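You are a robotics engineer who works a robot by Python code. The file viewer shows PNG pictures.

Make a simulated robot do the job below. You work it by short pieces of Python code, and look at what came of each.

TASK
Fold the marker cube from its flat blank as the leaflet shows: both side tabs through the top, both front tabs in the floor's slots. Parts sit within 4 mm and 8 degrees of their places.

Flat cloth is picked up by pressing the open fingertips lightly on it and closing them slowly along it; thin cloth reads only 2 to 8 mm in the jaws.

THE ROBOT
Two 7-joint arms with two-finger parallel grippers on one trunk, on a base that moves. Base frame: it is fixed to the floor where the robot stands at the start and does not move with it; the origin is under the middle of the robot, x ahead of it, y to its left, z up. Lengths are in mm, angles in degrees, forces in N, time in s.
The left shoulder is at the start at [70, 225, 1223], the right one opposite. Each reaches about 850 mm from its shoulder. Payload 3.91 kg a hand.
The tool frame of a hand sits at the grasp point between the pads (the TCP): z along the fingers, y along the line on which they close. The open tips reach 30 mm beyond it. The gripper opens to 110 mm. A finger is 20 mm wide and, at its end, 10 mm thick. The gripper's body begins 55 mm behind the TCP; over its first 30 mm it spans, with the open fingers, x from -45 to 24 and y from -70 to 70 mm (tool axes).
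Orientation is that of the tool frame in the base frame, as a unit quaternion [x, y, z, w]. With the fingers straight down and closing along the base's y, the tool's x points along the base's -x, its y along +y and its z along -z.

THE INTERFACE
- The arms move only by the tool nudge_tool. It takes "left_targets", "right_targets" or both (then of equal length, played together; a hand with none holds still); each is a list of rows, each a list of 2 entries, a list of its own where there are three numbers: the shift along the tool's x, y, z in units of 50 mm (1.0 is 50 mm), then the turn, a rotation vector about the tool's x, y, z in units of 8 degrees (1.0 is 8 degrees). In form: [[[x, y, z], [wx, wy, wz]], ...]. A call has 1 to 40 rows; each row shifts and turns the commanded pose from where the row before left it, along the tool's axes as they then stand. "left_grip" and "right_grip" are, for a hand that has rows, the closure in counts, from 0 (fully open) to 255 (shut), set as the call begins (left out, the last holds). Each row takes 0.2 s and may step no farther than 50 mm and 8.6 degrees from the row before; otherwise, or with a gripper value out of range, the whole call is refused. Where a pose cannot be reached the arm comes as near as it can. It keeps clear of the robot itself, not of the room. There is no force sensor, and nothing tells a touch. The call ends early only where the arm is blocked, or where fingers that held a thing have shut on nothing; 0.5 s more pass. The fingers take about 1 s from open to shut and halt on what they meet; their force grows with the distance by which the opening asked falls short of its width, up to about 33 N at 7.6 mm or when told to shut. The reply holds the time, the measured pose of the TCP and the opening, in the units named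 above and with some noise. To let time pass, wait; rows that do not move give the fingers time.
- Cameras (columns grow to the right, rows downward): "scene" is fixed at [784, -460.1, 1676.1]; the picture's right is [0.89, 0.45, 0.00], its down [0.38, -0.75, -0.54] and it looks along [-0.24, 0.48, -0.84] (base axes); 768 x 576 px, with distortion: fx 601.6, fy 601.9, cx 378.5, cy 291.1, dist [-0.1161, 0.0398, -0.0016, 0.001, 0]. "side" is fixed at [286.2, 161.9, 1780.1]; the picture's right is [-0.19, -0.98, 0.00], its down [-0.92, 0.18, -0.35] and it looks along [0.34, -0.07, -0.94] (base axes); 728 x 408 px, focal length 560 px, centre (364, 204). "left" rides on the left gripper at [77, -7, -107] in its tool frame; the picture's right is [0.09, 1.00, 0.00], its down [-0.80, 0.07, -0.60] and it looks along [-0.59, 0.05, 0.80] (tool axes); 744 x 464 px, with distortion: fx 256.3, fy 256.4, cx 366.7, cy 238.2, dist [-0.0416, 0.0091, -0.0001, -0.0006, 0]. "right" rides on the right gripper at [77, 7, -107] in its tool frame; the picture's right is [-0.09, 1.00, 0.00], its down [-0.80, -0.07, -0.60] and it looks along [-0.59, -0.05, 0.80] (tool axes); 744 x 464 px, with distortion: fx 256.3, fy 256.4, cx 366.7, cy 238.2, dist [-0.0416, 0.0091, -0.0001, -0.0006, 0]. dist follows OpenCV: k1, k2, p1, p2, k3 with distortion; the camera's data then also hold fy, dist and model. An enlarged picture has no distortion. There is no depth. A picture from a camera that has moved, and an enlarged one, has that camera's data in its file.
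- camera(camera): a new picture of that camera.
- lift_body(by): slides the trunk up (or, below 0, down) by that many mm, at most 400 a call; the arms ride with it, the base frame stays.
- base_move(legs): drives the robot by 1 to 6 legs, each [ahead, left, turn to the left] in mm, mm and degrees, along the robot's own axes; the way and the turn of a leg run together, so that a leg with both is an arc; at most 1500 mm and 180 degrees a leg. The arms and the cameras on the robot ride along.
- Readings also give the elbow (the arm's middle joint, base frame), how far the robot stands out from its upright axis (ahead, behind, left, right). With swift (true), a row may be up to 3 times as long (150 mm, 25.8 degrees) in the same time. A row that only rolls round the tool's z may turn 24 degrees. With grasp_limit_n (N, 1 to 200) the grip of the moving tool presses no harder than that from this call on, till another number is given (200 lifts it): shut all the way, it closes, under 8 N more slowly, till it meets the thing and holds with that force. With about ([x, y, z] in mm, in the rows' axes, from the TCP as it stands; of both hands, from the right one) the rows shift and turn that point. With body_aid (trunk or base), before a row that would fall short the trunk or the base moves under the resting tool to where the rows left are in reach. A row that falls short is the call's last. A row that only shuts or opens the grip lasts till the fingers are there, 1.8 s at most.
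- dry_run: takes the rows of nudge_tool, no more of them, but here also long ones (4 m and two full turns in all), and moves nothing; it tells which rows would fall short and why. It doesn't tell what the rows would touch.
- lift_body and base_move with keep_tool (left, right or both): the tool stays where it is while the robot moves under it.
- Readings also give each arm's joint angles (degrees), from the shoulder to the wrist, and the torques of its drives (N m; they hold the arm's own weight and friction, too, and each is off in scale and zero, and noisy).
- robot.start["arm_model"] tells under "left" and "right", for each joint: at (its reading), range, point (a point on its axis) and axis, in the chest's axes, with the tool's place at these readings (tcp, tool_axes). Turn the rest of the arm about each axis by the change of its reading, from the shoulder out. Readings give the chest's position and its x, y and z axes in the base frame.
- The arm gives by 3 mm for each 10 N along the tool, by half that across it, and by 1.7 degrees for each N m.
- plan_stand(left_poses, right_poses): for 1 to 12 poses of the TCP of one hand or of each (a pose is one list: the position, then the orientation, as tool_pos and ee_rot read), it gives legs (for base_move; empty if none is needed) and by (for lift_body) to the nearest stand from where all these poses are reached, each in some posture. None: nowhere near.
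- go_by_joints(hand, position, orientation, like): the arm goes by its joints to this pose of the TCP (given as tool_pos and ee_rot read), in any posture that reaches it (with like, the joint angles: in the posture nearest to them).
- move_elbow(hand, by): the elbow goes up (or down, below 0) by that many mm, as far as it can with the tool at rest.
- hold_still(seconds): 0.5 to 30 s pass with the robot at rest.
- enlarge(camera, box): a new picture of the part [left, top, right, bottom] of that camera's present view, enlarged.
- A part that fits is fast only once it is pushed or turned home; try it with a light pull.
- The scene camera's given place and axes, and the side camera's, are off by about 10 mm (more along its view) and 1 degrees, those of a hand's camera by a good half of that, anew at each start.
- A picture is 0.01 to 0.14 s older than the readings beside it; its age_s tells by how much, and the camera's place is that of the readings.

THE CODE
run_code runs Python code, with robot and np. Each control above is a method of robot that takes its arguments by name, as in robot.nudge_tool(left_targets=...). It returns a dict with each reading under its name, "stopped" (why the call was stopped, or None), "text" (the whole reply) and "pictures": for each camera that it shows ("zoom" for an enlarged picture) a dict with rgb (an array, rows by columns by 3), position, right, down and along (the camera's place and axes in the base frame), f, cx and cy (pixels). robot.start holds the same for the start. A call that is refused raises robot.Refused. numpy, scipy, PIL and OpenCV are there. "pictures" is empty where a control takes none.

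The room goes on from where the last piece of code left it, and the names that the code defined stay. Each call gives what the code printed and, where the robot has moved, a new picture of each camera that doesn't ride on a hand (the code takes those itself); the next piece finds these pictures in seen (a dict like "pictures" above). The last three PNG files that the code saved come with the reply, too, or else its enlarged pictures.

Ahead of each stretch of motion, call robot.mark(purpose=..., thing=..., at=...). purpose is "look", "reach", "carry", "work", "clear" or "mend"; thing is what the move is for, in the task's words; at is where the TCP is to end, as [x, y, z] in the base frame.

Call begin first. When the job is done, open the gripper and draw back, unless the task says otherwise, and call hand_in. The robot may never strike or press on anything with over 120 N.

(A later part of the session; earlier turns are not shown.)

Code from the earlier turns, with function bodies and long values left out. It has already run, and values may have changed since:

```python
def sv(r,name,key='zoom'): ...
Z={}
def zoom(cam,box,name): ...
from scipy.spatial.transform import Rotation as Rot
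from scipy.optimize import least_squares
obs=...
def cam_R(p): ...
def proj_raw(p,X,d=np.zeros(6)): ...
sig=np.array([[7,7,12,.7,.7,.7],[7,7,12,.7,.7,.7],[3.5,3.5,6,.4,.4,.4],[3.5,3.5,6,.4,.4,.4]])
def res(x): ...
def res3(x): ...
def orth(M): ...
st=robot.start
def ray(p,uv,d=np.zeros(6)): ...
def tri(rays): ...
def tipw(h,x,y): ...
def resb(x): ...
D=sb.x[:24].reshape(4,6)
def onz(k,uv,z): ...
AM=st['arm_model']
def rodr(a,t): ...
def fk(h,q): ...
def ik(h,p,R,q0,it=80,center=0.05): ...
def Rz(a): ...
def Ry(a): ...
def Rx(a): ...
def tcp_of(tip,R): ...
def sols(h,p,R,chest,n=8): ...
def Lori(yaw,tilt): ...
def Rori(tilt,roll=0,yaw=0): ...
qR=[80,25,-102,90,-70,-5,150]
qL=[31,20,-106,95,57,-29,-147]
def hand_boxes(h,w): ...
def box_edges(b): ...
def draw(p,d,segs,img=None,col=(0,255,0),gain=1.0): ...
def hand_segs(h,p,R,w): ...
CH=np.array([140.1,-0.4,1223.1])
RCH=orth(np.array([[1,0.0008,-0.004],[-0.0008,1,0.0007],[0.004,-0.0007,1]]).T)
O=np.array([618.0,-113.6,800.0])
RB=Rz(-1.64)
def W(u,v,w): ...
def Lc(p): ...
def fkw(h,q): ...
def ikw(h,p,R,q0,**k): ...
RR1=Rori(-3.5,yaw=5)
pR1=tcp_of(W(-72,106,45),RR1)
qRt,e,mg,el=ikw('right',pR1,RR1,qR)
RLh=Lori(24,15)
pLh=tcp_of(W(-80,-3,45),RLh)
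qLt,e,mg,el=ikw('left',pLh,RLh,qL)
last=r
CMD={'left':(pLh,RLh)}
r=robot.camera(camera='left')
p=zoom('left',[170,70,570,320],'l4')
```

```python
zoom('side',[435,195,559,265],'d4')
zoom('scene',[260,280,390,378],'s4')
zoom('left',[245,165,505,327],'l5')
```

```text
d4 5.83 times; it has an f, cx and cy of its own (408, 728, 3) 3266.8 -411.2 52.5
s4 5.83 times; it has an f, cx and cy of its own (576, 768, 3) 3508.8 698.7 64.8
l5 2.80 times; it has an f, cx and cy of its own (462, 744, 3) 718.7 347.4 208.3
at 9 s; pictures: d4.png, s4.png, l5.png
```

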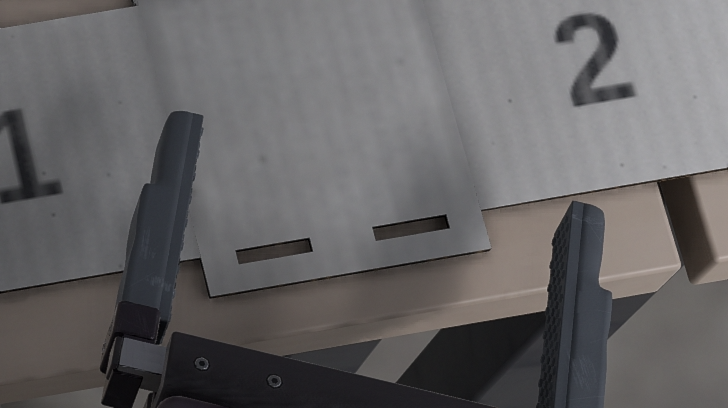

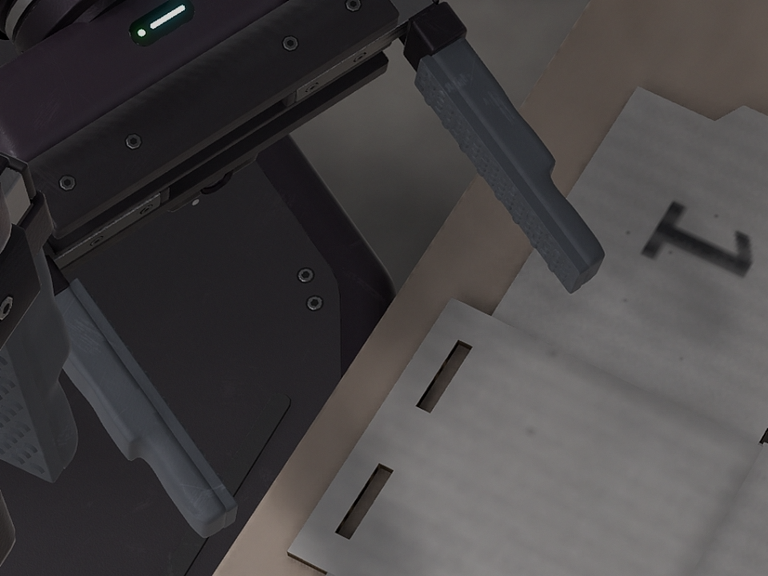

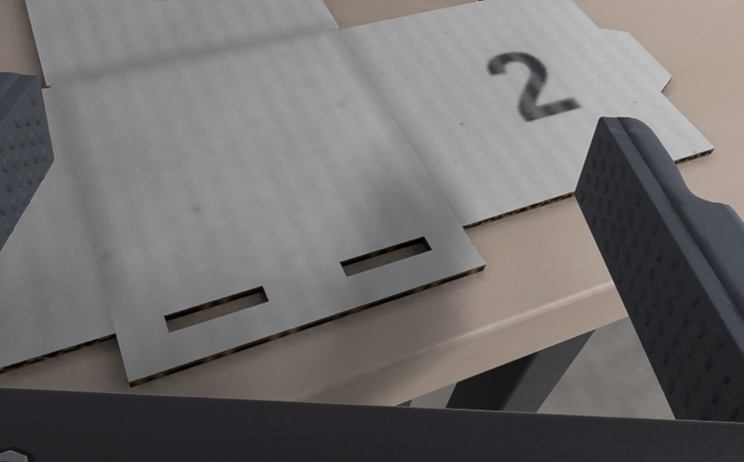

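```python
new={'l3':{'F1':(369,63),'F2':(141,35),'A1f':(582,124),'A1b':(600,309),'B1':(428,292),'B2':(238,272),'A2b':(48,251),'T1f':(609,201),'T1b':(612,250),'C1':(377,98),'C2':(155,70),'H342':(299,429)},
'r3':{'F1':(425,19),'F2':(250,31),'A1f':(586,37),'A1b':(520,207),'B1':(371,216),'B2':(215,225),'A2f':(82,71),'A2b':(74,234),'T2f':(62,135),'T2b':(60,181),'T1f':(578,103),'T1b':(559,150),'H341':(333,358)},
'l4':{'E1':(118,11),'E2':(237,4),'W1a':(127,122),'W1b':(116,69),'W2a':(312,100),'W2b':(281,54),'H341':(148,130),'B2':(358,197),'A2b':(498,170),'A2f':(598,273),'F1':(225,421),'F2':(452,347)},
'l5':{'F1':(128,382),'F2':(486,264),'A2f':(714,149),'B1':(48,86),'B2':(340,29),'C1':(115,333),'C2':(462,226),'T2f':(672,77),'T2b':(629,33),'G1of':(169,333),'G1ob':(163,316),'G1ib':(262,286),'G1if':(270,301),'G2ib':(339,262),'G2if':(347,277),'G2ob':(424,236),'G2of':(433,250)},
'd4':{'F1':(210,295),'F2':(490,248),'C1':(200,258),'C2':(481,209),'G1of':(239,264),'G1ob':(235,250),'G1ib':(310,238),'G1if':(313,251),'G2ib':(372,227),'G2if':(375,241),'G2ob':(446,214),'G2of':(450,228)}}
for k,dd in new.items():
    for n,uv in dd.items(): obs[n][k]=uv
G0=dict(uf=-98.5,hw=44.6,sf=-85.8,sb=-0.5,sv=131.9,tv=141,tf=-55,tb=-31.3,tf0=-60,tb0=-26,bw=46,u34=91.1,u45=180.2,ue=267.4,wa=103.1,wb=168.6,wv=55.5,sa=117.5,sbb=153.9,si=42.2,so=47.2,gf=-90.2,gb=-85.5,gi=10,go=33.7)
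def flatpts(g):
    Pn={}
    for i,s_ in(('1',1),('2',-1)):
        for n,(a,b) in {'F#':('uf','hw'),'A#f':('sf','sv'),'A#b':('sb','sv'),'B#':(None,'bw'),'T#f':('tf','tv'),'T#b':('tb','tv'),'T#f0':('tf0','sv'),'T#b0':('tb0','sv'),'C#':('sf','hw'),'E#':('ue','bw'),'H45#':('u45','bw'),'H34#':('u34','bw'),'W#a':('wa','wv'),'W#b':('wb','wv'),'S#ao':('sa','so'),'S#ai':('sa','si'),'S#bo':('sbb','so'),'S#bi':('sbb','si'),'G#of':('gf','go'),'G#ob':('gb','go'),'G#if':('gf','gi'),'G#ib':('gb','gi')}.items():
            Pn[n.replace('#',i)]=np.array([g[a] if a else 0,s_*g[b],0])
    return Pn
def comp(T,d): return (T[0]+T[1]@d[:3],T[1]@Rot.from_rotvec(np.radians(d[3:])).as_matrix())
def mul(A,B): return (A[0]+A[1]@B[0],A[1]@B[1])
def inv(A): return (-A[1].T@A[0],A[1].T)
def projT(p,T,X):
    v=(np.atleast_2d(X)-T[0])@T[1]; return np.c_[p['f']*v[:,0]/v[:,2]+p['cx'],p['f']*v[:,1]/v[:,2]+p['cy']]
FIX0={'scene':(Z['s1']['position'],orth(cam_R(Z['s1']))),'side':(Z['d1']['position'],orth(cam_R(Z['d1'])))}
M0={'left':(np.array([77,-7,-107.]),orth(np.array([[.088,.996,0],[-.8,.0705,-.596],[-.594,.053,.803]]).T)),'right':(np.array([77,7,-107.]),orth(np.array([[-.088,.996,0],[-.8,-.0705,-.596],[-.594,-.053,.803]]).T))}
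def rd(r,h): return (np.array(r[h+'_tool_pos'],float),Rot.from_quat(r[h+'_ee_rot']).as_matrix())
Rq=Rot.from_quat([-.001,1,.001,-.001]).as_matrix()
STN=[('left',rd(st,'left')),('right',rd(st,'right')),('left',(np.array([558.1,132.3,1042.4]),Rq)),('right',(np.array([560.2,-326,1139.7]),Rq)),('left',(np.array([512.1,-101.9,852.3]),RLh))]
view={'l1':0,'lf1':0,'lf2':0,'r1':1,'rf1':1,'rf2':1,'l3':2,'r3':3,'l4':4,'l5':4}
TIPS=[('lf1',(532,73),0,1,-55),('lf1',(551,168),0,-1,-55),('lf2',(222,70),0,1,55),('lf2',(193,159),0,-1,55),('rf1',(467,70),1,1,-55),('rf1',(497,159),1,-1,-55),('rf2',(191,73),1,1,55),('rf2',(180,171),1,-1,55),
('sh3',(454,152),0,1,55),('sh3',(526,178),0,-1,55),('sh3',(297,487),0,-1,-55),('sh4',(557,407),1,-1,-55),('sh2',(538,280),1,-1,55),
('d4',(203,114),4,1,-55),('d4',(573,201),4,1,55),('d4',(553,239),4,-1,55),('s4',(572,293),4,-1,-55),('s4',(237,503),4,1,55),('s4',(234,521),4,-1,55),('s4',(53,483),3,-1,55),('l5',(601,117),4,1,55),('l5',(574,195),4,-1,55)]
gk=list(G0)
def unpack(x):
    D=x[:24].reshape(4,6); FIX={'scene':comp(FIX0['scene'],D[0]),'side':comp(FIX0['side'],D[1])}; M={'left':comp(M0['left'],D[2]),'right':comp(M0['right'],D[3])}
    g=dict(zip(gk,x[30:30+len(gk)])); ds=x[30+len(gk):].reshape(-1,6); S=[comp(T,d) for (h,T),d in zip(STN,ds)]
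    return D,FIX,M,g,ds,S
def resc(x):
    D,FIX,M,g,ds,S=unpack(x); Pn=flatpts(g); Rb=Rz(x[27])
    C={k:mul(S[i],M[STN[i][0]]) for k,i in view.items()}
    cam=lambda k: C[k] if k in C else FIX['scene' if k[0]=='s' else 'side']
    r=[(D/sig).ravel(),(ds/[.8,.8,.8,.15,.15,.15]).ravel(),[(x[28]-10)/.5,(x[29]-30)/.3]]
    for n in obs:
        for k,uv in obs[n].items(): r.append((projT(Z[k],cam(k),x[24:27]+Rb@Pn[n])[0]-uv)/0.8)
    for k,uv,i,sx,y in TIPS: r.append((projT(Z[k],cam(k),S[i][0]+S[i][1]@[sx*x[28],y,x[29]])[0]-uv)/1.2)
    return np.concatenate(r)
xc=np.r_[D.ravel(),618,-113.6,803,-1.64,10,30,list(G0.values()),np.zeros(6*len(STN))]
sc=least_squares(resc,xc,loss='soft_l1',x_scale='jac')
D2,FIX,MNT,G,ds,S=unpack(sc.x);print(D2.round(2),sc.x[24:30].round(2),ds.round(2),{k:round(float(v_),1) for k,v_ in G.items()},np.abs(sc.fun).mean(),(sc.fun[-2*len(TIPS):]*1.2).round(1),sep='\n')
print(np.sqrt(np.diag(np.linalg.inv(sc.jac.T@sc.jac)))[12:30].round(2))
```

```text
[[ 6.5   3.94 -8.33 -0.47  0.43  0.27]
 [ 3.57  1.45 -4.26 -0.34 -1.01  0.64]
 [ 4.47 -4.43  9.52  0.31  0.24  0.34]
 [ 0.44 -0.19 -4.36  0.74  0.07  0.03]]
[ 618.09 -111.99  803.63   -1.61    9.63   29.92]
[[-0.22 -1.04 -0.   -0.06 -0.09  0.03]
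 [-0.42  3.58 -0.37 -0.09  0.03 -0.03]
 [ 0.28 -1.2   0.13 -0.01  0.28  0.04]
 [-0.32  1.85  0.37  0.02 -0.    0.04]
 [-0.03  0.52 -0.74  0.   -0.02  0.04]]
{'uf': -98.3, 'hw': 44.7, 'sf': -85.7, 'sb': -0.5, 'sv': 131.6, 'tv': 140.6, 'tf': -54.8, 'tb': -31.2, 'tf0': -60.0, 'tb0': -26.0, 'bw': 45.8, 'u34': 91.0, 'u45': 179.9, 'ue': 267.0, 'wa': 102.9, 'wb': 168.3, 'wv': 55.4, 'sa': 117.3, 'sbb': 153.6, 'si': 42.2, 'so': 47.1, 'gf': -89.9, 'gb': -85.3, 'gi': 10.0, 'go': 33.6}
0.5949568715319208
[ 2.2 -0.5  0.9  1.1  0.2 -0.1 -0.6  0.3 -0.2 -0.3 -0.2  0.4  0.5  0.7
 -0.5 -1.6  0.2 -0.2  1.  -0.6 -0.7  0.2 -0.   0.2 -0.8 -0.   1.9  1.8
 -1.3 -0.4 -0.  -4.4 -3.5  0.4  0.6 -1.   0.6 -2.3  0.1  0.  -1.1 -0.8
 -0.2 -0.5]
[0.29 0.39 0.37 0.13 0.09 0.08 0.42 0.51 0.41 0.15 0.13 0.1  0.61 0.82
 0.69 0.08 0.09 0.3 ]
at 9 s; pictures: none, as the robot has not moved
```

```python
O=np.array([618.1,-112.0,800.6]); RB=Rz(-1.61)
WID={'left':109.7,'right':110.1}
def counts(w): return int(np.clip(round(255*(1-w/110)),0,255))
def rows_of(T0,Ts):
    rows=[]
    for T in Ts:
        d=mul(inv(T0),T); rows.append([(d[0]/50).tolist(),(np.degrees(Rot.from_matrix(d[1]).as_rotvec())/8).tolist()]); T0=T
    return rows
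def lerp(A,B,s): return (A[0]+(B[0]-A[0])*s,A[1]@Rot.from_rotvec(Rot.from_matrix(A[1].T@B[1]).as_rotvec()*s).as_matrix())
def line(A,B,n,ease='io'):
    s=np.arange(1,n+1)/n
    s={'io':0.5-0.5*np.cos(np.pi*s),'o':np.sin(np.pi*s/2),'i':1-np.cos(np.pi*s/2),None:s}[ease]
    return [lerp(A,B,k) for k in s]
def go(left=None,right=None,lw=None,rw=None,dry=False,**kw):
    global last
    a={}
    if left is not None and right is not None:
        n=max(len(left),len(right)); left=left+[left[-1]]*(n-len(left)); right=right+[right[-1]]*(n-len(right))
    for h,Ts,w in(('left',left,lw),('right',right,rw)):
        if Ts is not None:
            a[h+'_targets']=rows_of(CMD[h],Ts)
            if w is not None and not dry: a[h+'_grip']=counts(w)
    if dry: return robot.dry_run(**a)['text']
    r=robot.nudge_tool(**a,**kw); last=r; HIST.append(r)
    for h,Ts in(('left',left),('right',right)):
        if Ts is not None: CMD[h]=Ts[-1]
    if r['stopped']: print('STOPPED',r['text'])
    rep(r); return r
HIST=[]
def rep(r):
    for h in CMD:
        T=rd(r,h); WID[h]=r[h+'_width']
        print(h,'tip',Lc(T[0]+30*T[1][:,2]).round(1),'err',(T[0]-CMD[h][0]).round(1),np.degrees(Rot.from_matrix(T[1]@CMD[h][1].T).as_rotvec()).round(1),'w',r[h+'_width'],'q',r[h+'_joint angles'],'tau',r[h+'_joint torques'])
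    print('t',r['clock'],'chest',r['chest position'])
def TP(u,v,w,R): return (tcp_of(W(u,v,w),R),R)
T=TP(-72,-6,11.2,RLh)
path=line(CMD['left'],T,9)
print(go(left=path,dry=True))
robot.mark(purpose='work',thing="hold the blank's floor down",at=T[0].round().tolist())
r=go(left=path,lw=20); print(r['text'][:300])
zoom('side',[435,195,559,265],'d5')
zoom('scene',[280,310,410,408],'s5')
zoom('left',[220,110,520,300],'l6')
```

```text
every row is in reach
left tip [-72.1  -8.6  12.5] err [-0.2 -2.7  1.3] [ 0.1 -0.   0.1] w 20.1 q [24.2, 15.6, -103.0, 93.3, 65.4, -28.7, -155.8] tau [5.14, -3.49, 3.21, 6.05, 0.56, 0.63, -0.08]
t 11.1 chest [137.4, -0.8, 1224.4]
clock: 11.1
left_tool_pos: [519.6, -106.1, 820.9]
left_ee_rot: [0.774, -0.176, 0.594, 0.134]
left_width: 20.1
left_joint angles: [24.2, 15.6, -103.0, 93.3, 65.4, -28.7, -155.8]
left_joint torques: [5.14, -3.49, 3.21, 6.05, 0.56, 0.63, -0.08]
left_elbow: [321.2, 287.3, 955.3]
right_tool_pos: [561.6, 
d5 5.83 times; it has an f, cx and cy of its own (408, 728, 3) 3266.8 -411.2 52.5
s5 5.82 times; it has an f, cx and cy of its own (576, 768, 3) 3502.6 581.1 -110.3
l6 2.38 times; it has an f, cx and cy of its own (462, 744, 3) 609.9 363.1 312.1
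at 11 s; pictures: scene, side, d5.png, s5.png, l6.png
```

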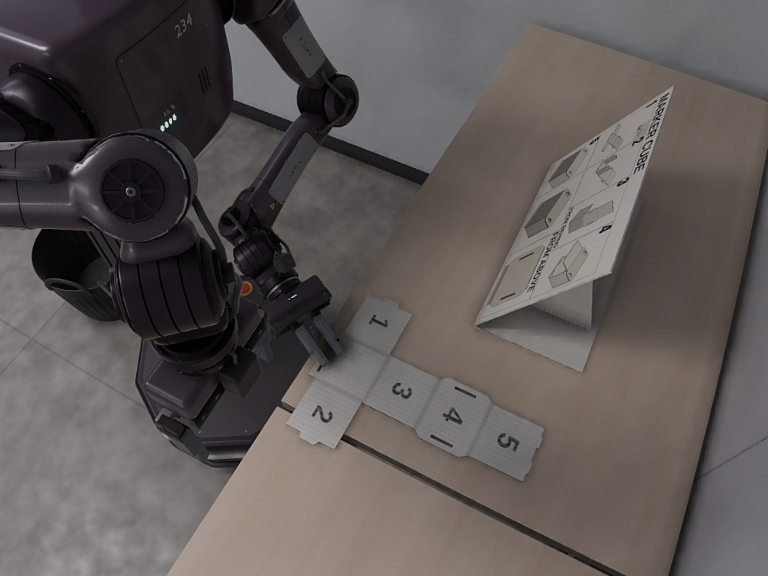

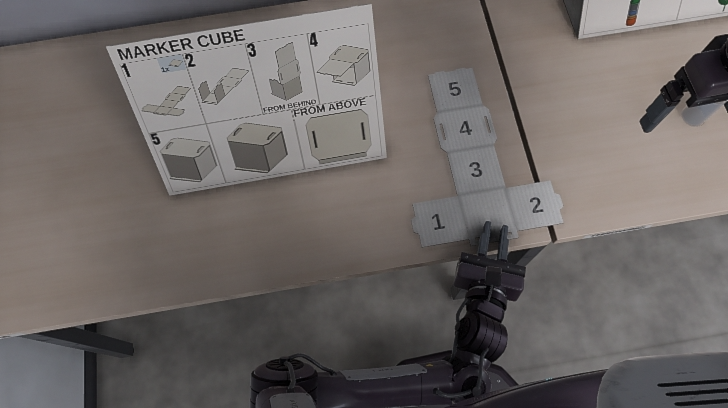

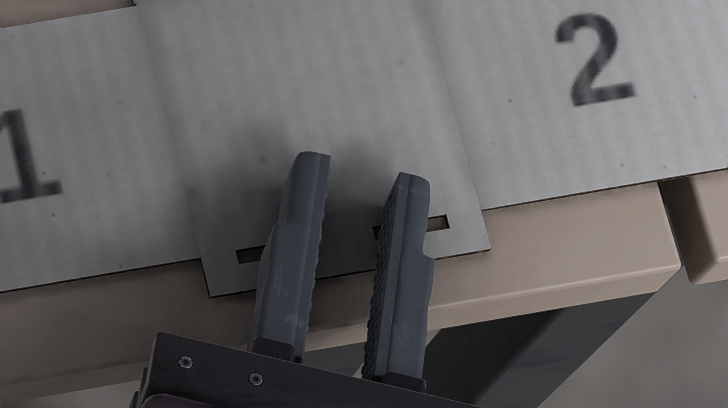

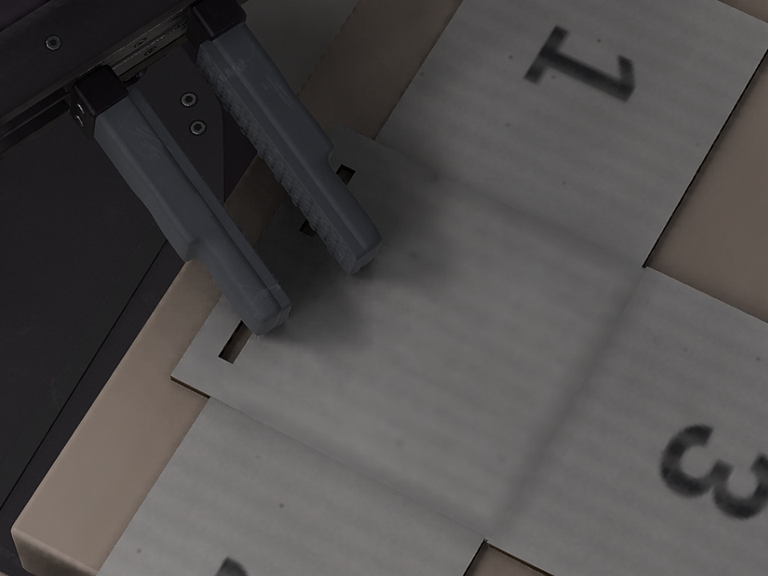

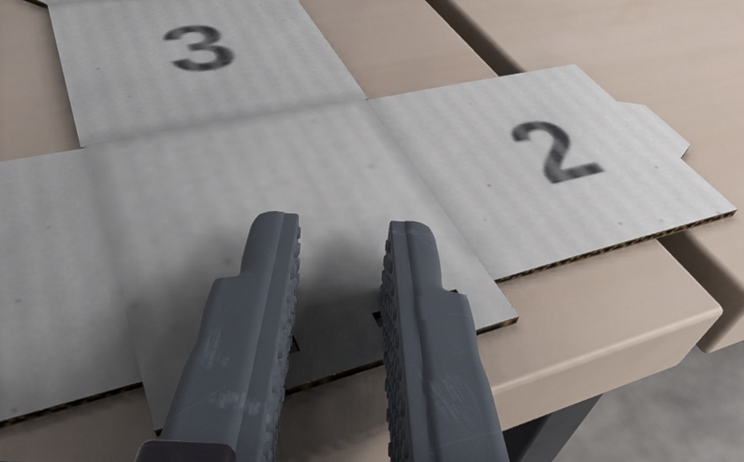

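```python
def box_pts(b,step=6):
    g=[np.linspace(lo,hi,max(2,int(np.ceil((hi-lo)/step))+1)) for lo,hi in b]
    P_=np.array(np.meshgrid(*g,indexing='ij')).reshape(3,-1).T
    m=((P_==b[:,0])|(P_==b[:,1])).any(1); return P_[m]
def sdf(B,X):
    c=B.mean(2);hh=(B[:,:,1]-B[:,:,0])/2; q=np.abs(X[:,None]-c)-hh
    return np.linalg.norm(np.maximum(q,0),axis=2)+np.minimum(q.max(2),0)
PN=['tip+','fin+','car+','tip-','fin-','car-','body','sbox','flange','cam','camarm','wrist']
_hb=hand_boxes
def hand_boxes(h,w):
    B=_hb(h,w); B[6,1]=(-53,53); return B
def hh_dist(TL,wl,TR,wr):
    BL=hand_boxes('left',wl);best=(1e9,);T=mul(inv(TL),TR)
    for n,b in zip(PN,hand_boxes('right',wr)):
        d=sdf(BL,box_pts(b,8)@T[1].T+T[0]).min(0); best=min(best,(round(float(d.min()),1),'L'+PN[d.argmin()],'R'+n))
    return best
RR1=Rori(-3.5,yaw=10); TR=TP(-66,106,30,RR1)
qRt,e,mg,el=ikw('right',*TR,qR);print(qRt.round(),e,mg,el)
q0=np.array(last['right_joint angles'])
for s_ in np.linspace(0.4,1,13):
    t,R,pts=fkw('right',q0+(qRt-q0)*s_); print(round(s_,2),Lc(t+30*R[:,2]).round(),hh_dist(CMD['left'],20,(t,R),110),round(min((t+R@[x,y,30])[2] for x in(-10,10) for y in (-65,65))-800))
print(hh_dist(CMD['left'],20,TP(-66,102,2,RR1),60))
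```

```text
[  89.    9. -107.   92.  -76.   -3.  164.] 5.516731373777855e-16 7.621786015524378 [ 504.54937797 -254.77205653 1209.54718778]
0.4 [ -61. -228.  134.] (215.0, 'Ltip+', 'Rtip+') 102
0.45 [ -57. -190.  112.] (177.0, 'Ltip+', 'Rtip+') 79
0.5 [ -54. -147.   95.] (139.0, 'Ltip+', 'Rtip+') 61
0.55 [ -53. -102.   82.] (107.7, 'Ltip+', 'Rtip+') 48
0.6 [-55. -57.  73.] (76.4, 'Ltip+', 'Rtip-') 39
0.65 [-60. -15.  66.] (38.0, 'Ltip+', 'Rtip-') 33
0.7 [-66.  24.  61.] (10.0, 'Ltip+', 'Rtip-') 29
0.75 [-74.  56.  55.] (4.5, 'Lfin+', 'Rtip-') 27
0.8 [-82.  81.  50.] (-3.9, 'Lfin-', 'Rtip-') 25
0.85 [-86.  99.  43.] (2.0, 'Lfin-', 'Rtip-') 24
0.9 [-86. 108.  37.] (11.7, 'Lfin-', 'Rtip-') 24
0.95 [-80. 110.  32.] (17.8, 'Lfin-', 'Rtip-') 27
1.0 [-66. 106.  30.] (23.8, 'Lfin-', 'Rtip-') 27
(21.3, 'Lcam', 'Rcam')
at 11 s; pictures: none, as the robot has not moved
```

```python
for tgt in ((-50,95,70),(-45,90,80)):
    TR=TP(*tgt,Rori(0,yaw=14))
    qRt,e,mg,el=ikw('right',*TR,qR);print(qRt.round(),e,mg,el)
    for s_ in np.linspace(0.65,1,8):
        t,R,pts=fkw('right',q0+(qRt-q0)*s_); print(round(s_,2),Lc(t+30*R[:,2]).round(),hh_dist(CMD['left'],20,(t,R),110))
```

```text
[  95.   15. -107.   96.  -74.    3.  159.] 1.1872846557722285e-15 10.043385038248786 [ 500.22512759 -281.78431293 1242.98548481]
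0.65 [-44. -20. 105.] (67.0, 'Ltip+', 'Rtip-')
0.7 [-49.  18. 101.] (48.6, 'Ltip+', 'Rtip-')
0.75 [-56.  50.  97.] (43.0, 'Lfin+', 'Rtip-')
0.8 [-63.  75.  91.] (37.6, 'Lfin-', 'Rtip-')
0.85 [-67.  92.  85.] (35.4, 'Lfin-', 'Rtip-')
0.9 [-68. 101.  79.] (37.7, 'Lfin-', 'Rtip-')
0.95 [-63. 101.  73.] (43.0, 'Lfin-', 'Rtip-')
1.0 [-50.  95.  70.] (55.1, 'Ltip-', 'Rtip-')
[  97.   15. -107.   96.  -74.    5.  158.] 8.854298678726001e-16 10.154330417675652 [ 498.67072365 -285.52096751 1252.58317915]
0.65 [-41. -20. 114.] (73.7, 'Ltip+', 'Rtip-')
0.7 [-47.  17. 110.] (57.5, 'Ltip+', 'Rtip-')
0.75 [-53.  48. 106.] (52.1, 'Lfin+', 'Rtip-')
0.8 [-59.  73. 101.] (47.0, 'Lfin-', 'Rtip-')
0.85 [-64.  89.  94.] (45.0, 'Lfin-', 'Rtip-')
0.9 [-64.  97.  88.] (46.8, 'Lfin-', 'Rtip-')
0.95 [-58.  97.  82.] (52.6, 'Lfin-', 'Rtip-')
1.0 [-45.  90.  80.] (64.6, 'Ltip-', 'Rtip-')
at 11 s; pictures: none, as the robot has not moved
```

```python
TR=TP(-50,95,70,Rori(0,yaw=14)); qRt,e,mg,el=ikw('right',*TR,qR)
robot.mark(purpose='reach',thing='side 1',at=TR[0].round().tolist())
r=robot.go_by_joints(hand='right',position=TR[0].tolist(),orientation=Rot.from_matrix(TR[1]).as_quat().tolist(),like=qRt.tolist()); last=r; HIST.append(r)
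CMD['right']=TR; print(r['stopped']); rep(r)
r=robot.camera(camera='right'); sv(r,'a.png','right')
r=robot.camera(camera='left'); sv(r,'b.png','left')
p=zoom('right',[120,60,520,310],'r6');print(p['position'],mul(TR,M0['right'])[0])
```

```text
None
left tip [-71.8  -8.2  12.4] err [ 0.2 -2.2  1.1] [-0.  -0.1  0. ] w 20.2 q [24.3, 15.5, -103.1, 93.2, 65.5, -28.5, -155.8] tau [4.72, -2.73, 2.84, 5.35, 0.24, 0.1, -0.07]
right tip [-49.5  95.5  70.1] err [0.5 0.3 0.1] [0.2 0.  0. ] w 110.1 q [92.8, 15.5, -104.1, 96.0, -76.3, 1.3, 157.9] tau [12.63, 0.71, 10.44, -0.65, -0.12, 0.11, -0.09]
t 15.8 chest [137.8, 0.4, 1223.7]
r6 1.78 times; it has an f, cx and cy of its own (462, 744, 3) 455.3 459.6 329.8
[ 494.   -27.9 1007.7] [ 494.07520402  -25.27705867 1007.6       ]
at 16 s; pictures: scene, side, a.png, b.png, r6.png
```

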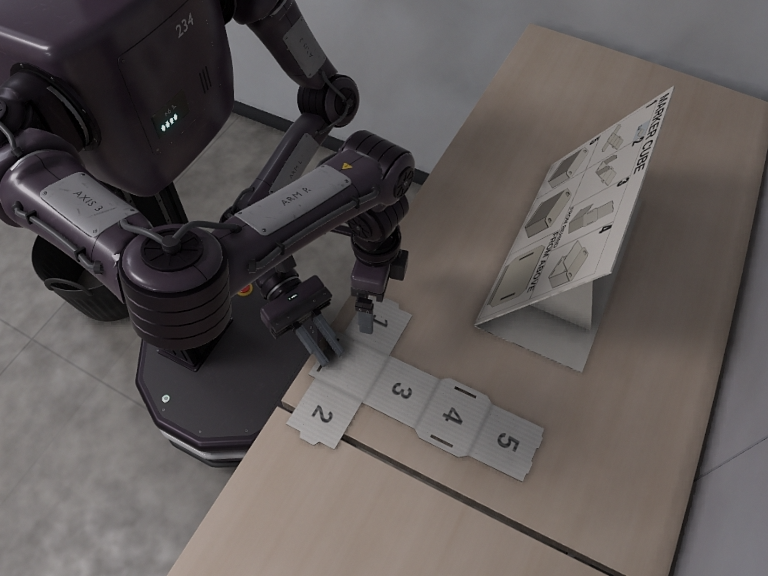

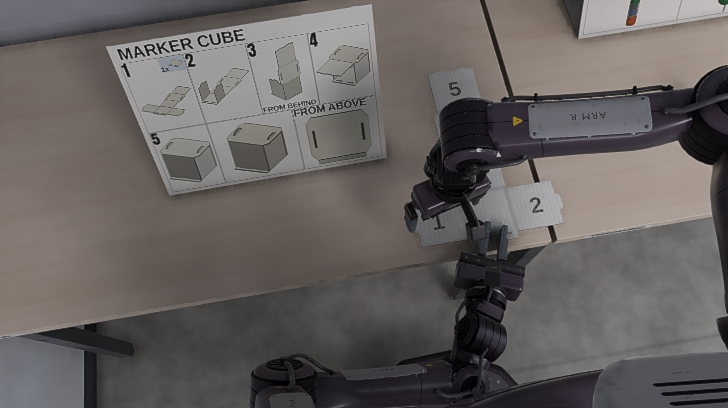

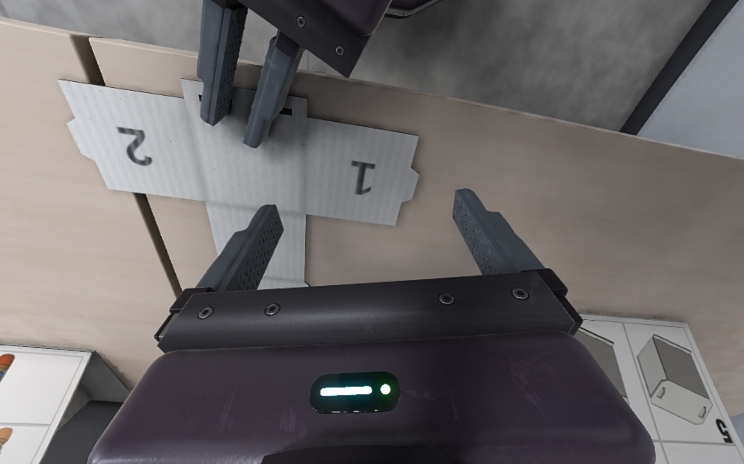

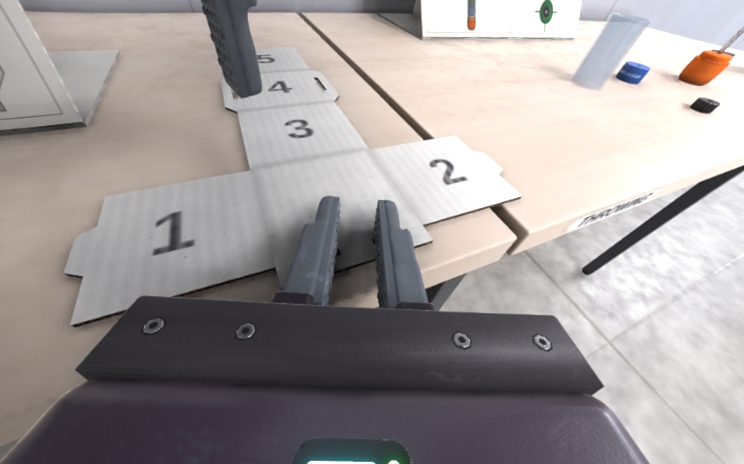

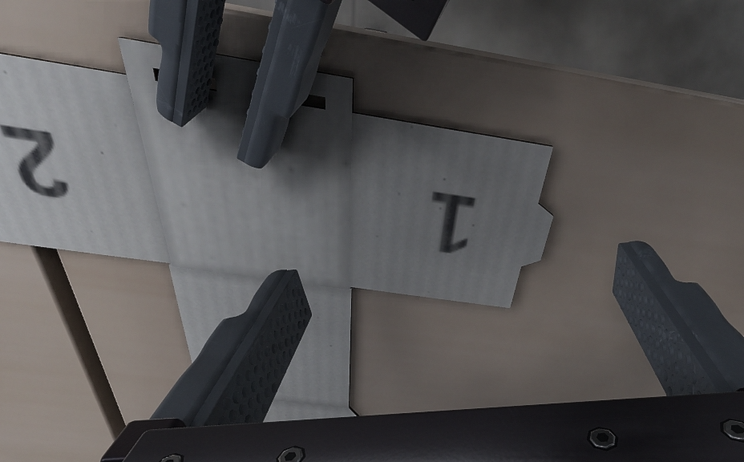

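```python
new={'r6':{'F1':(353,78),'F2':(118,38),'C1':(353,113),'C2':(125,74),'A1f':(552,147),'A1b':(511,308),'T1f0':(538,204),'T1f':(552,217),'T1b':(541,261),'T1b0':(522,266),'B1':(351,288),'B2':(169,263)},
'l6':{'B1':(81,147),'B2':(366,99),'A2b':(576,64),'A2f':(737,209),'T2f':(690,144),'T2b':(645,105),'F2':(520,316),'C2':(493,279),'C1':(142,383)}}
for k,dd in new.items():
    for n,uv in dd.items(): obs.setdefault(n,{})[k]=uv
STN+= [('right',(CMD['right'][0]+[.2,0,0],CMD['right'][1])),('left',(CMD['left'][0]+[0,-2.4,1.2],RLh))]
view.update(r6=5,l6=6)
TIPS+=[('r6',(297,270),5,1,-55),('r6',(312,315),5,-1,-55),('r6',(618,243),5,1,55),('r6',(613,294),5,-1,55),('l6',(299,214),6,1,-10.07),('l6',(390,220),6,1,10.07)]
sc=least_squares(resc,np.r_[sc.x,np.zeros(12)],loss='soft_l1',x_scale='jac')
D2,FIX,MNT,G,ds,S=unpack(sc.x);print(D2.round(2),sc.x[24:30].round(2),ds.round(2),{k:round(float(v_),1) for k,v_ in G.items()},np.abs(sc.fun).mean(),(sc.fun[-2*len(TIPS):]*1.2).round(1),sep='\n')
BT=(sc.x[24:27]-[0,0,3],Rz(sc.x[27]))
for i,h in((5,'right'),(6,'left')):
    T=mul(inv(BT),S[i]); print(h,(T[0]+30*T[1][:,2]).round(2),Lc(CMD[h][0]+30*CMD[h][1][:,2]))
```

```text
[[ 6.31  4.34 -8.97 -0.47  0.45  0.27]
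 [ 3.72  1.17 -4.43 -0.34 -1.    0.64]
 [ 4.49 -4.65  9.41  0.22  0.23  0.37]
 [ 0.4  -0.28 -4.43  0.72  0.08  0.01]]
[ 618.45 -112.46  803.37   -1.62    9.64   29.9 ]
[[-0.46 -1.3   0.21 -0.05 -0.04  0.02]
 [-0.58  2.98 -0.33 -0.1   0.03  0.  ]
 [ 0.13 -1.5   0.17 -0.01  0.31  0.02]
 [-0.51  1.27  0.39  0.01 -0.02  0.07]
 [-0.13  0.83 -0.26  0.01  0.04  0.02]
 [ 0.89 -0.28 -0.11  0.01  0.02 -0.07]
 [ 0.22 -0.97 -0.89 -0.03 -0.17  0.19]]
{'uf': -98.4, 'hw': 44.7, 'sf': -85.7, 'sb': -0.5, 'sv': 131.7, 'tv': 140.7, 'tf': -54.8, 'tb': -31.3, 'tf0': -60.0, 'tb0': -26.1, 'bw': 45.8, 'u34': 91.0, 'u45': 180.0, 'ue': 267.1, 'wa': 102.9, 'wb': 168.4, 'wv': 55.4, 'sa': 117.4, 'sbb': 153.6, 'si': 42.2, 'so': 47.1, 'gf': -90.0, 'gb': -85.3, 'gi': 10.0, 'go': 33.7}
0.6054204165882613
[ 2.4 -0.2  1.2  1.4  0.2 -0.2 -0.6  0.3 -0.1 -0.  -0.   0.8  0.5  1.2
 -0.6 -1.1 -0.  -0.2  0.8 -0.6 -0.5  0.1 -0.   0.1 -0.8  0.1  2.   2.
 -1.3 -0.4  0.  -4.4 -3.8  0.4  0.6 -1.3  0.6 -2.4  0.1 -0.  -1.1 -0.9
 -0.2 -0.5 -0.2 -1.   0.2 -0.   0.5  0.3 -0.7 -1.4  2.3 -0.4 -1.7  0. ]
right [-50.98  94.95  70.34] [-50.  95.  70.]
left [-72.66  -6.76  12.99] [-72.   -6.   11.2]
at 16 s; pictures: none, as the robot has not moved
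```

```python
def PT(u,v,w,R,pt): return (W(u,v,w)-R@np.array(pt,float),R)
RS1=Rori(-3,yaw=9); c1=(10,35,30)
T=PT(-78.5,134.5,0.3,RS1,c1)
pr=line(CMD['right'],T,10); pl=line(CMD['left'],TP(-72,-6,10.4,RLh),10)
print(go(left=pl,right=pr,dry=True),hh_dist(CMD['left'],20,T,70),ikw('right',*T,qR)[0].round())
robot.mark(purpose='reach',thing='edge of side 1',at=T[0].round().tolist())
r=go(left=pl,right=pr,rw=70)
zoom('right',[240,110,520,284],'r7')
zoom('left',[20,150,300,324],'l7')
zoom('scene',[320,270,450,368],'s7')
```

```text
every row is in reach (22.4, 'Lcam', 'Rcam') [  83.   11. -105.   89.  -76.   -8.  161.]
left tip [-70.   -6.4  11.6] err [ 2.  -0.4  1. ] [-0.2 -0.3 -0.1] w 20.2 q [24.2, 15.5, -103.1, 93.0, 65.5, -28.2, -155.6] tau [4.26, -2.03, 2.37, 4.74, 0.1, -0.26, -0.06]
right tip [-63.  101.5   1.4] err [ 0.2 -0.1 -0.7] [ 0.1  0.1 -0.1] w 70.2 q [87.8, 9.3, -111.4, 90.9, -71.0, -3.4, 164.6] tau [12.59, -0.23, 10.02, -0.55, -0.27, 0.17, -0.14]
t 18.3 chest [137.5, 0.7, 1224.1]
r7 2.60 times; it has an f, cx and cy of its own (462, 744, 3) 666.0 335.3 340.8
l7 2.51 times; it has an f, cx and cy of its own (462, 744, 3) 643.9 911.9 233.8
s7 5.86 times; it has an f, cx and cy of its own (576, 768, 3) 3524.5 345.7 123.7
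at 18 s; pictures: scene, side, r7.png, l7.png, s7.png
```

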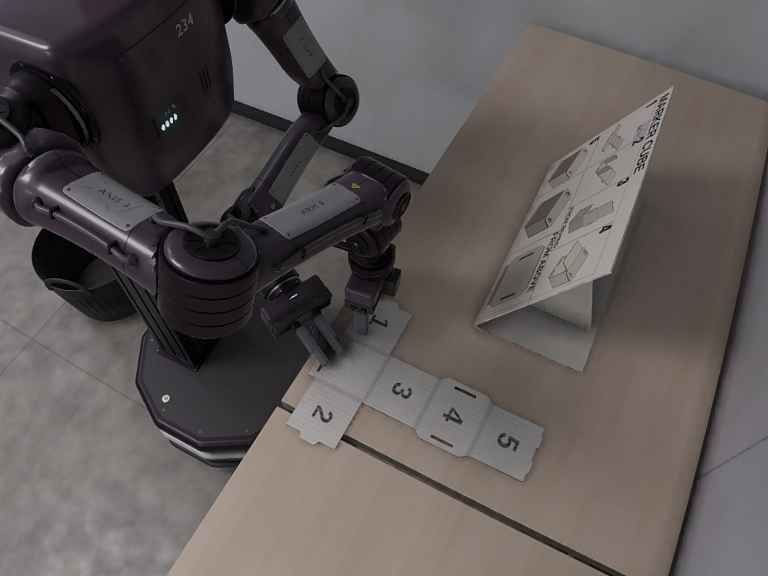

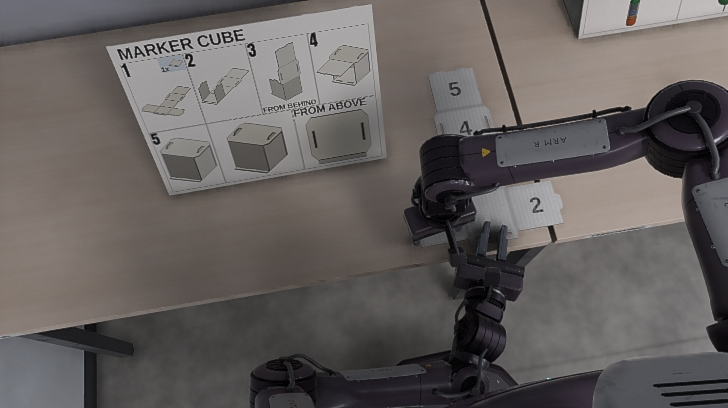

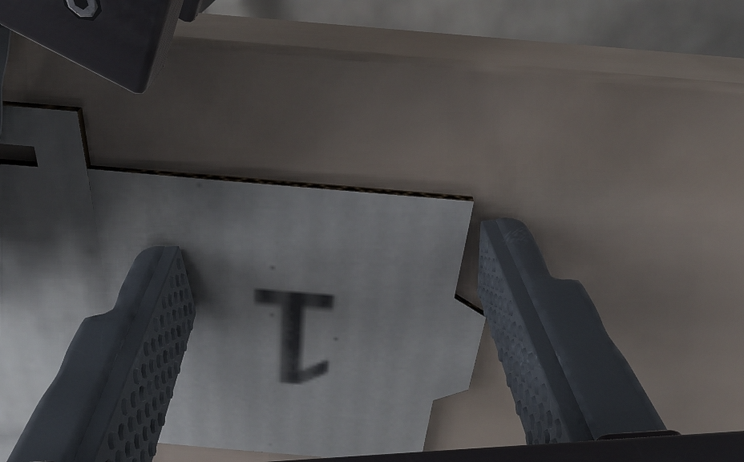

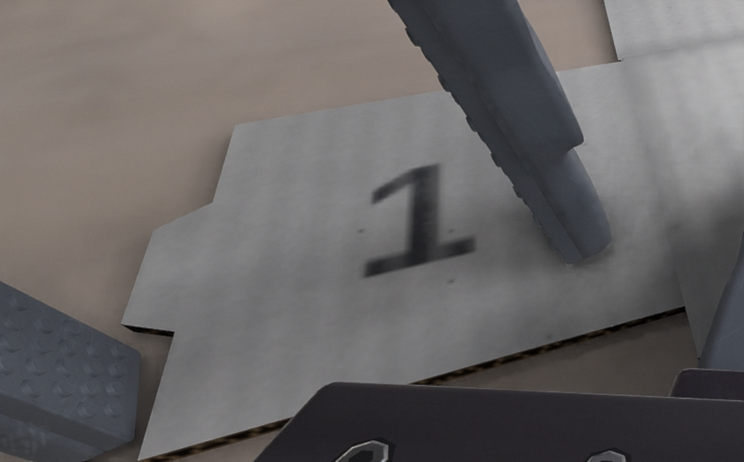

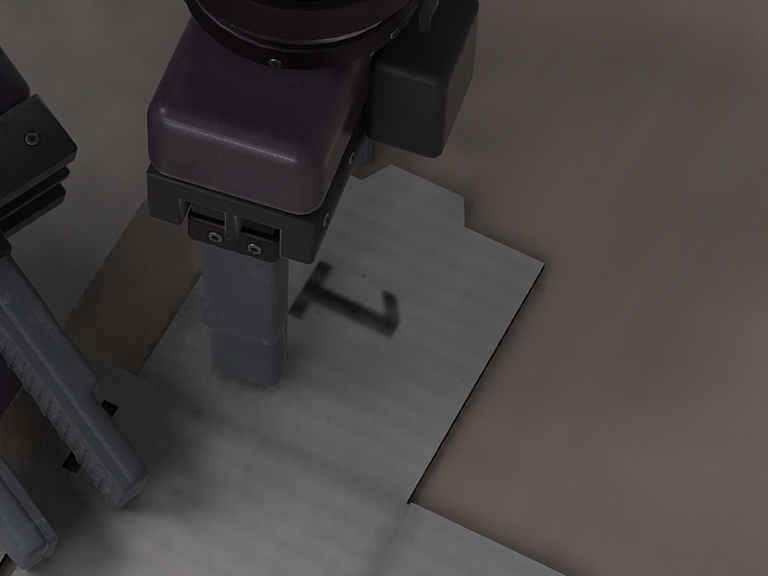

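```python
BW=(O,RB)
def pnp(h,pairs,T0=None,prior=(3,0.3)):
    # pairs: (picture,uv,Xlocal); returns tool pose in blank frame
    T0=T0 or mul(inv(BW),CMD[h])
    f=lambda d: np.concatenate([d[:3]/prior[0],d[3:]/prior[1]]+[projT(Z[k],mul(comp(T0,d),MNT[h]),X)[0]-uv for k,uv,X in pairs])
    s=least_squares(f,np.zeros(6),loss='soft_l1'); T=comp(T0,s.x)
    print(h,'true-cmd at tip',(T[0]+30*T[1][:,2]-T0[0]-30*T0[1][:,2]).round(2),(T0[1]@s.x[3:]).round(2),'res',np.abs(s.fun[6:]).max().round(1)); return T
FP={n:p_+[0,0,3] for n,p_ in flatpts(G).items()}
Tr=pnp('right',[('r7',uv,FP[n]) for n,uv in {'F1':(78,111),'C1':(88,169),'A1f':(473,201),'T1f0':(455,297),'T1f':(484,317),'T1b':(469,389),'T1b0':(433,400),'G1of':(35,145),'G1ob':(38,167)}.items()])
print(Tr[0]+Tr[1]@[10,35.1,30])
Tl=pnp('left',[('l7',uv,FP[n]) for n,uv in {'A1f':(138,460),'T1f0':(174,332),'T1f':(121,323),'T1b':(153,230),'T1b0':(212,203),'A1b':(235,125),'B1':(619,61)}.items()]+[('l6',uv,FP[n]) for n,uv in new['l6'].items()])
def rayT(k,T,uv):
    p=Z[k]; v=T[1]@np.array([(uv[0]-p['cx'])/p['f'],(uv[1]-p['cy'])/p['f'],1]); return T[0],v/np.linalg.norm(v)
print(tri([rayT('l7',mul(Tl,MNT['left']),(135,438)),rayT('r7',mul(Tr,MNT['right']),(481,221))]))
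```

```text
right true-cmd at tip [-2.34 -0.38  1.66] [ 0.06 -0.   -0.13] res 2.0
[-80.77533328 134.25937998   1.98978016]
left true-cmd at tip [-1.19 -0.6   2.92] [0.3  0.04 0.14] res 3.5
(array([-79.83993813, 134.73478761,   0.91107449]), [0.1, 0.1])
at 18 s; pictures: none, as the robot has not moved
```

```python
new={'r7':{'F1':(78,111),'C1':(88,169),'A1f':(473,201),'T1f0':(455,297),'T1f':(484,317),'T1b':(469,389),'T1b0':(433,400),'G1of':(35,145),'G1ob':(38,167)},
'l7':{'A1f':(138,460),'T1f0':(174,332),'T1f':(121,323),'T1b':(153,230),'T1b0':(212,203),'A1b':(235,125),'B1':(619,61)}}
for k,dd in new.items():
    for n,uv in dd.items(): obs.setdefault(n,{})[k]=uv
STN+= [('right',CMD['right'])]
view.update(r7=7,l7=6)
TIPS+=[('r7',(179,247),7,1,-35.1),('r7',(195,308),7,-1,-35.1),('r7',(480,221),7,1,35.1),('r7',(478,282),7,-1,35.1),('l7',(135,438),7,1,35.1),('l7',(141,351),7,-1,35.1),('l7',(566,264),7,1,-35.1)]
sc=least_squares(resc,np.r_[sc.x,np.zeros(6)],loss='soft_l1',x_scale='jac')
D2,FIX,MNT,G,ds,S=unpack(sc.x);print(D2.round(2),sc.x[24:30].round(2),ds.round(2),{k:round(float(v_),1) for k,v_ in G.items()},np.abs(sc.fun).mean(),(sc.fun[-2*len(TIPS):]*1.2).round(1),sep='\n')
BT=(sc.x[24:27]-[0,0,3],Rz(sc.x[27]))
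for i,h in((7,'right'),(6,'left')):
    T=mul(inv(BT),S[i]); print(h,(T[0]+30*T[1][:,2]).round(2),Lc(CMD[h][0]+30*CMD[h][1][:,2]),T[0]+T[1]@[10,35.1,30])
for r_ in HIST[-2:]:
    for h in CMD:
        t,R,_=fkw(h,r_[h+'_joint angles']); print(h,Lc(t+30*R[:,2]).round(1))
```

```text
[[ 5.93  4.03 -8.32 -0.49  0.5   0.31]
 [ 3.54  0.85 -3.76 -0.34 -1.01  0.69]
 [ 4.58 -4.61  9.51  0.23  0.2   0.37]
 [ 0.59 -0.27 -4.47  0.69  0.04  0.09]]
[ 618.64 -112.18  803.34   -1.67    9.56   29.92]
[[-0.96 -1.06  0.36 -0.08 -0.05  0.04]
 [-0.58  3.6  -0.08 -0.07  0.04 -0.02]
 [-0.04 -1.38  0.25 -0.04  0.25  0.03]
 [-0.54  1.74  0.63  0.04  0.01  0.03]
 [-0.13  0.36 -0.16 -0.05  0.03  0.02]
 [ 0.57 -0.18  0.07  0.01  0.02 -0.1 ]
 [ 0.34 -1.35 -1.41  0.09 -0.14  0.19]
 [ 1.62 -0.54 -0.99 -0.05 -0.03  0.07]]
{'uf': -98.3, 'hw': 44.7, 'sf': -85.6, 'sb': -0.5, 'sv': 131.6, 'tv': 140.6, 'tf': -54.8, 'tb': -31.2, 'tf0': -60.0, 'tb0': -26.2, 'bw': 45.8, 'u34': 91.0, 'u45': 179.9, 'ue': 267.0, 'wa': 102.9, 'wb': 168.3, 'wv': 55.4, 'sa': 117.3, 'sbb': 153.6, 'si': 42.2, 'so': 47.1, 'gf': -89.9, 'gb': -85.2, 'gi': 10.0, 'go': 33.7}
0.6488228505206816
[ 2.3  0.1  0.9  0.9  0.2  0.  -0.4 -0.2 -0.2  0.3 -0.3  0.2 -0.1  0.7
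 -0.9 -2.4  0.2 -0.3  0.5 -0.9 -0.8  0.3  0.   0.2 -0.9 -0.1  1.8  2.
 -1.3 -0.3  0.2 -4.6 -3.5  0.3  0.7 -1.1  0.6 -2.4  0.1 -0.  -1.1 -0.7
 -0.  -1.  -0.3 -0.8  0.1 -0.3  0.2  0.  -0.9 -2.1  2.2 -0.2 -1.8  0.2
  0.6 -1.6  1.7  4.9 -0.3 -0.  -1.3  9.6 -0.6  0.3  0.5 -0.5 -4.2  0.7]
right [-65.33 100.93   3.41] [-63.17267244 101.53459858   2.13175847] [-80.66639671 133.9935368    1.59509631]
left [-73.08  -6.5   13.29] [-72.   -6.   10.4] [-84.94809767 -39.67390554  22.81379757]
left [-71.9  -6.6  13.5]
right [-51.6  94.8  70.6]
left [-72.   -6.4  12.8]
right [-64.7 101.6   2.8]
at 18 s; pictures: none, as the robot has not moved
```

```python
OFR=np.array([-2,-0.4,1.0])
def arc(th,r,n,s_=1,u=-80.3):
    t=np.radians(th); return np.array([u,s_*(44.7+r*np.cos(t)-n*np.sin(t)),1.5+r*np.sin(t)+n*np.cos(t)])
pts=[arc(0,88.6,-0.9),arc(0,87.2,-1.0),arc(0,86.0,-1.0),arc(0.2,85.5,-1.0)]+[arc(th,85.5,-0.9) for th in (1,2.5,5,8.5,13,18,23.5,29,34.5,40,45,49.5,53,55)]
pr=[PT(*(p_-OFR),RS1,c1) for p_ in pts]
print(go(right=pr,dry=True),min(hh_dist(CMD['left'],20,T,70) for T in pr[::3]))
robot.mark(purpose='work',thing='fold side 1 up',at=pr[-1][0].round().tolist())
r=go(right=pr)
zoom('right',[200,90,520,290],'r8')
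zoom('left',[0,40,440,314],'l8')
zoom('scene',[300,270,450,383],'s8')
```

```text
every row is in reach (18.8, 'Lcam', 'Rcam')
left tip [-69.8  -6.4  11.5] err [ 2.2 -0.4  0.9] [-0.1 -0.2 -0.2] w 20.2 q [24.2, 15.5, -103.1, 92.9, 65.5, -28.1, -155.5] tau [3.97, -2.18, 2.21, 4.89, 0.06, -0.29, -0.06]
right tip [-61.9  61.3  72.8] err [ 1.  -0.8  1. ] [ 0.2 -0.  -0.1] w 70.2 q [98.9, 17.9, -110.9, 102.8, -73.2, 3.5, 166.8] tau [11.88, 0.59, 9.9, -0.87, -0.11, -0.02, -0.16]
t 22.5 chest [138.4, -0.7, 1223.5]
r8 2.25 times; it has an f, cx and cy of its own (462, 744, 3) 577.8 387.2 342.9
l8 1.61 times; it has an f, cx and cy of its own (462, 744, 3) 413.4 620.8 333.5
s8 5.08 times; it has an f, cx and cy of its own (576, 768, 3) 3053.6 402.1 107.1
at 23 s; pictures: scene, side, r8.png, l8.png, s8.png
```

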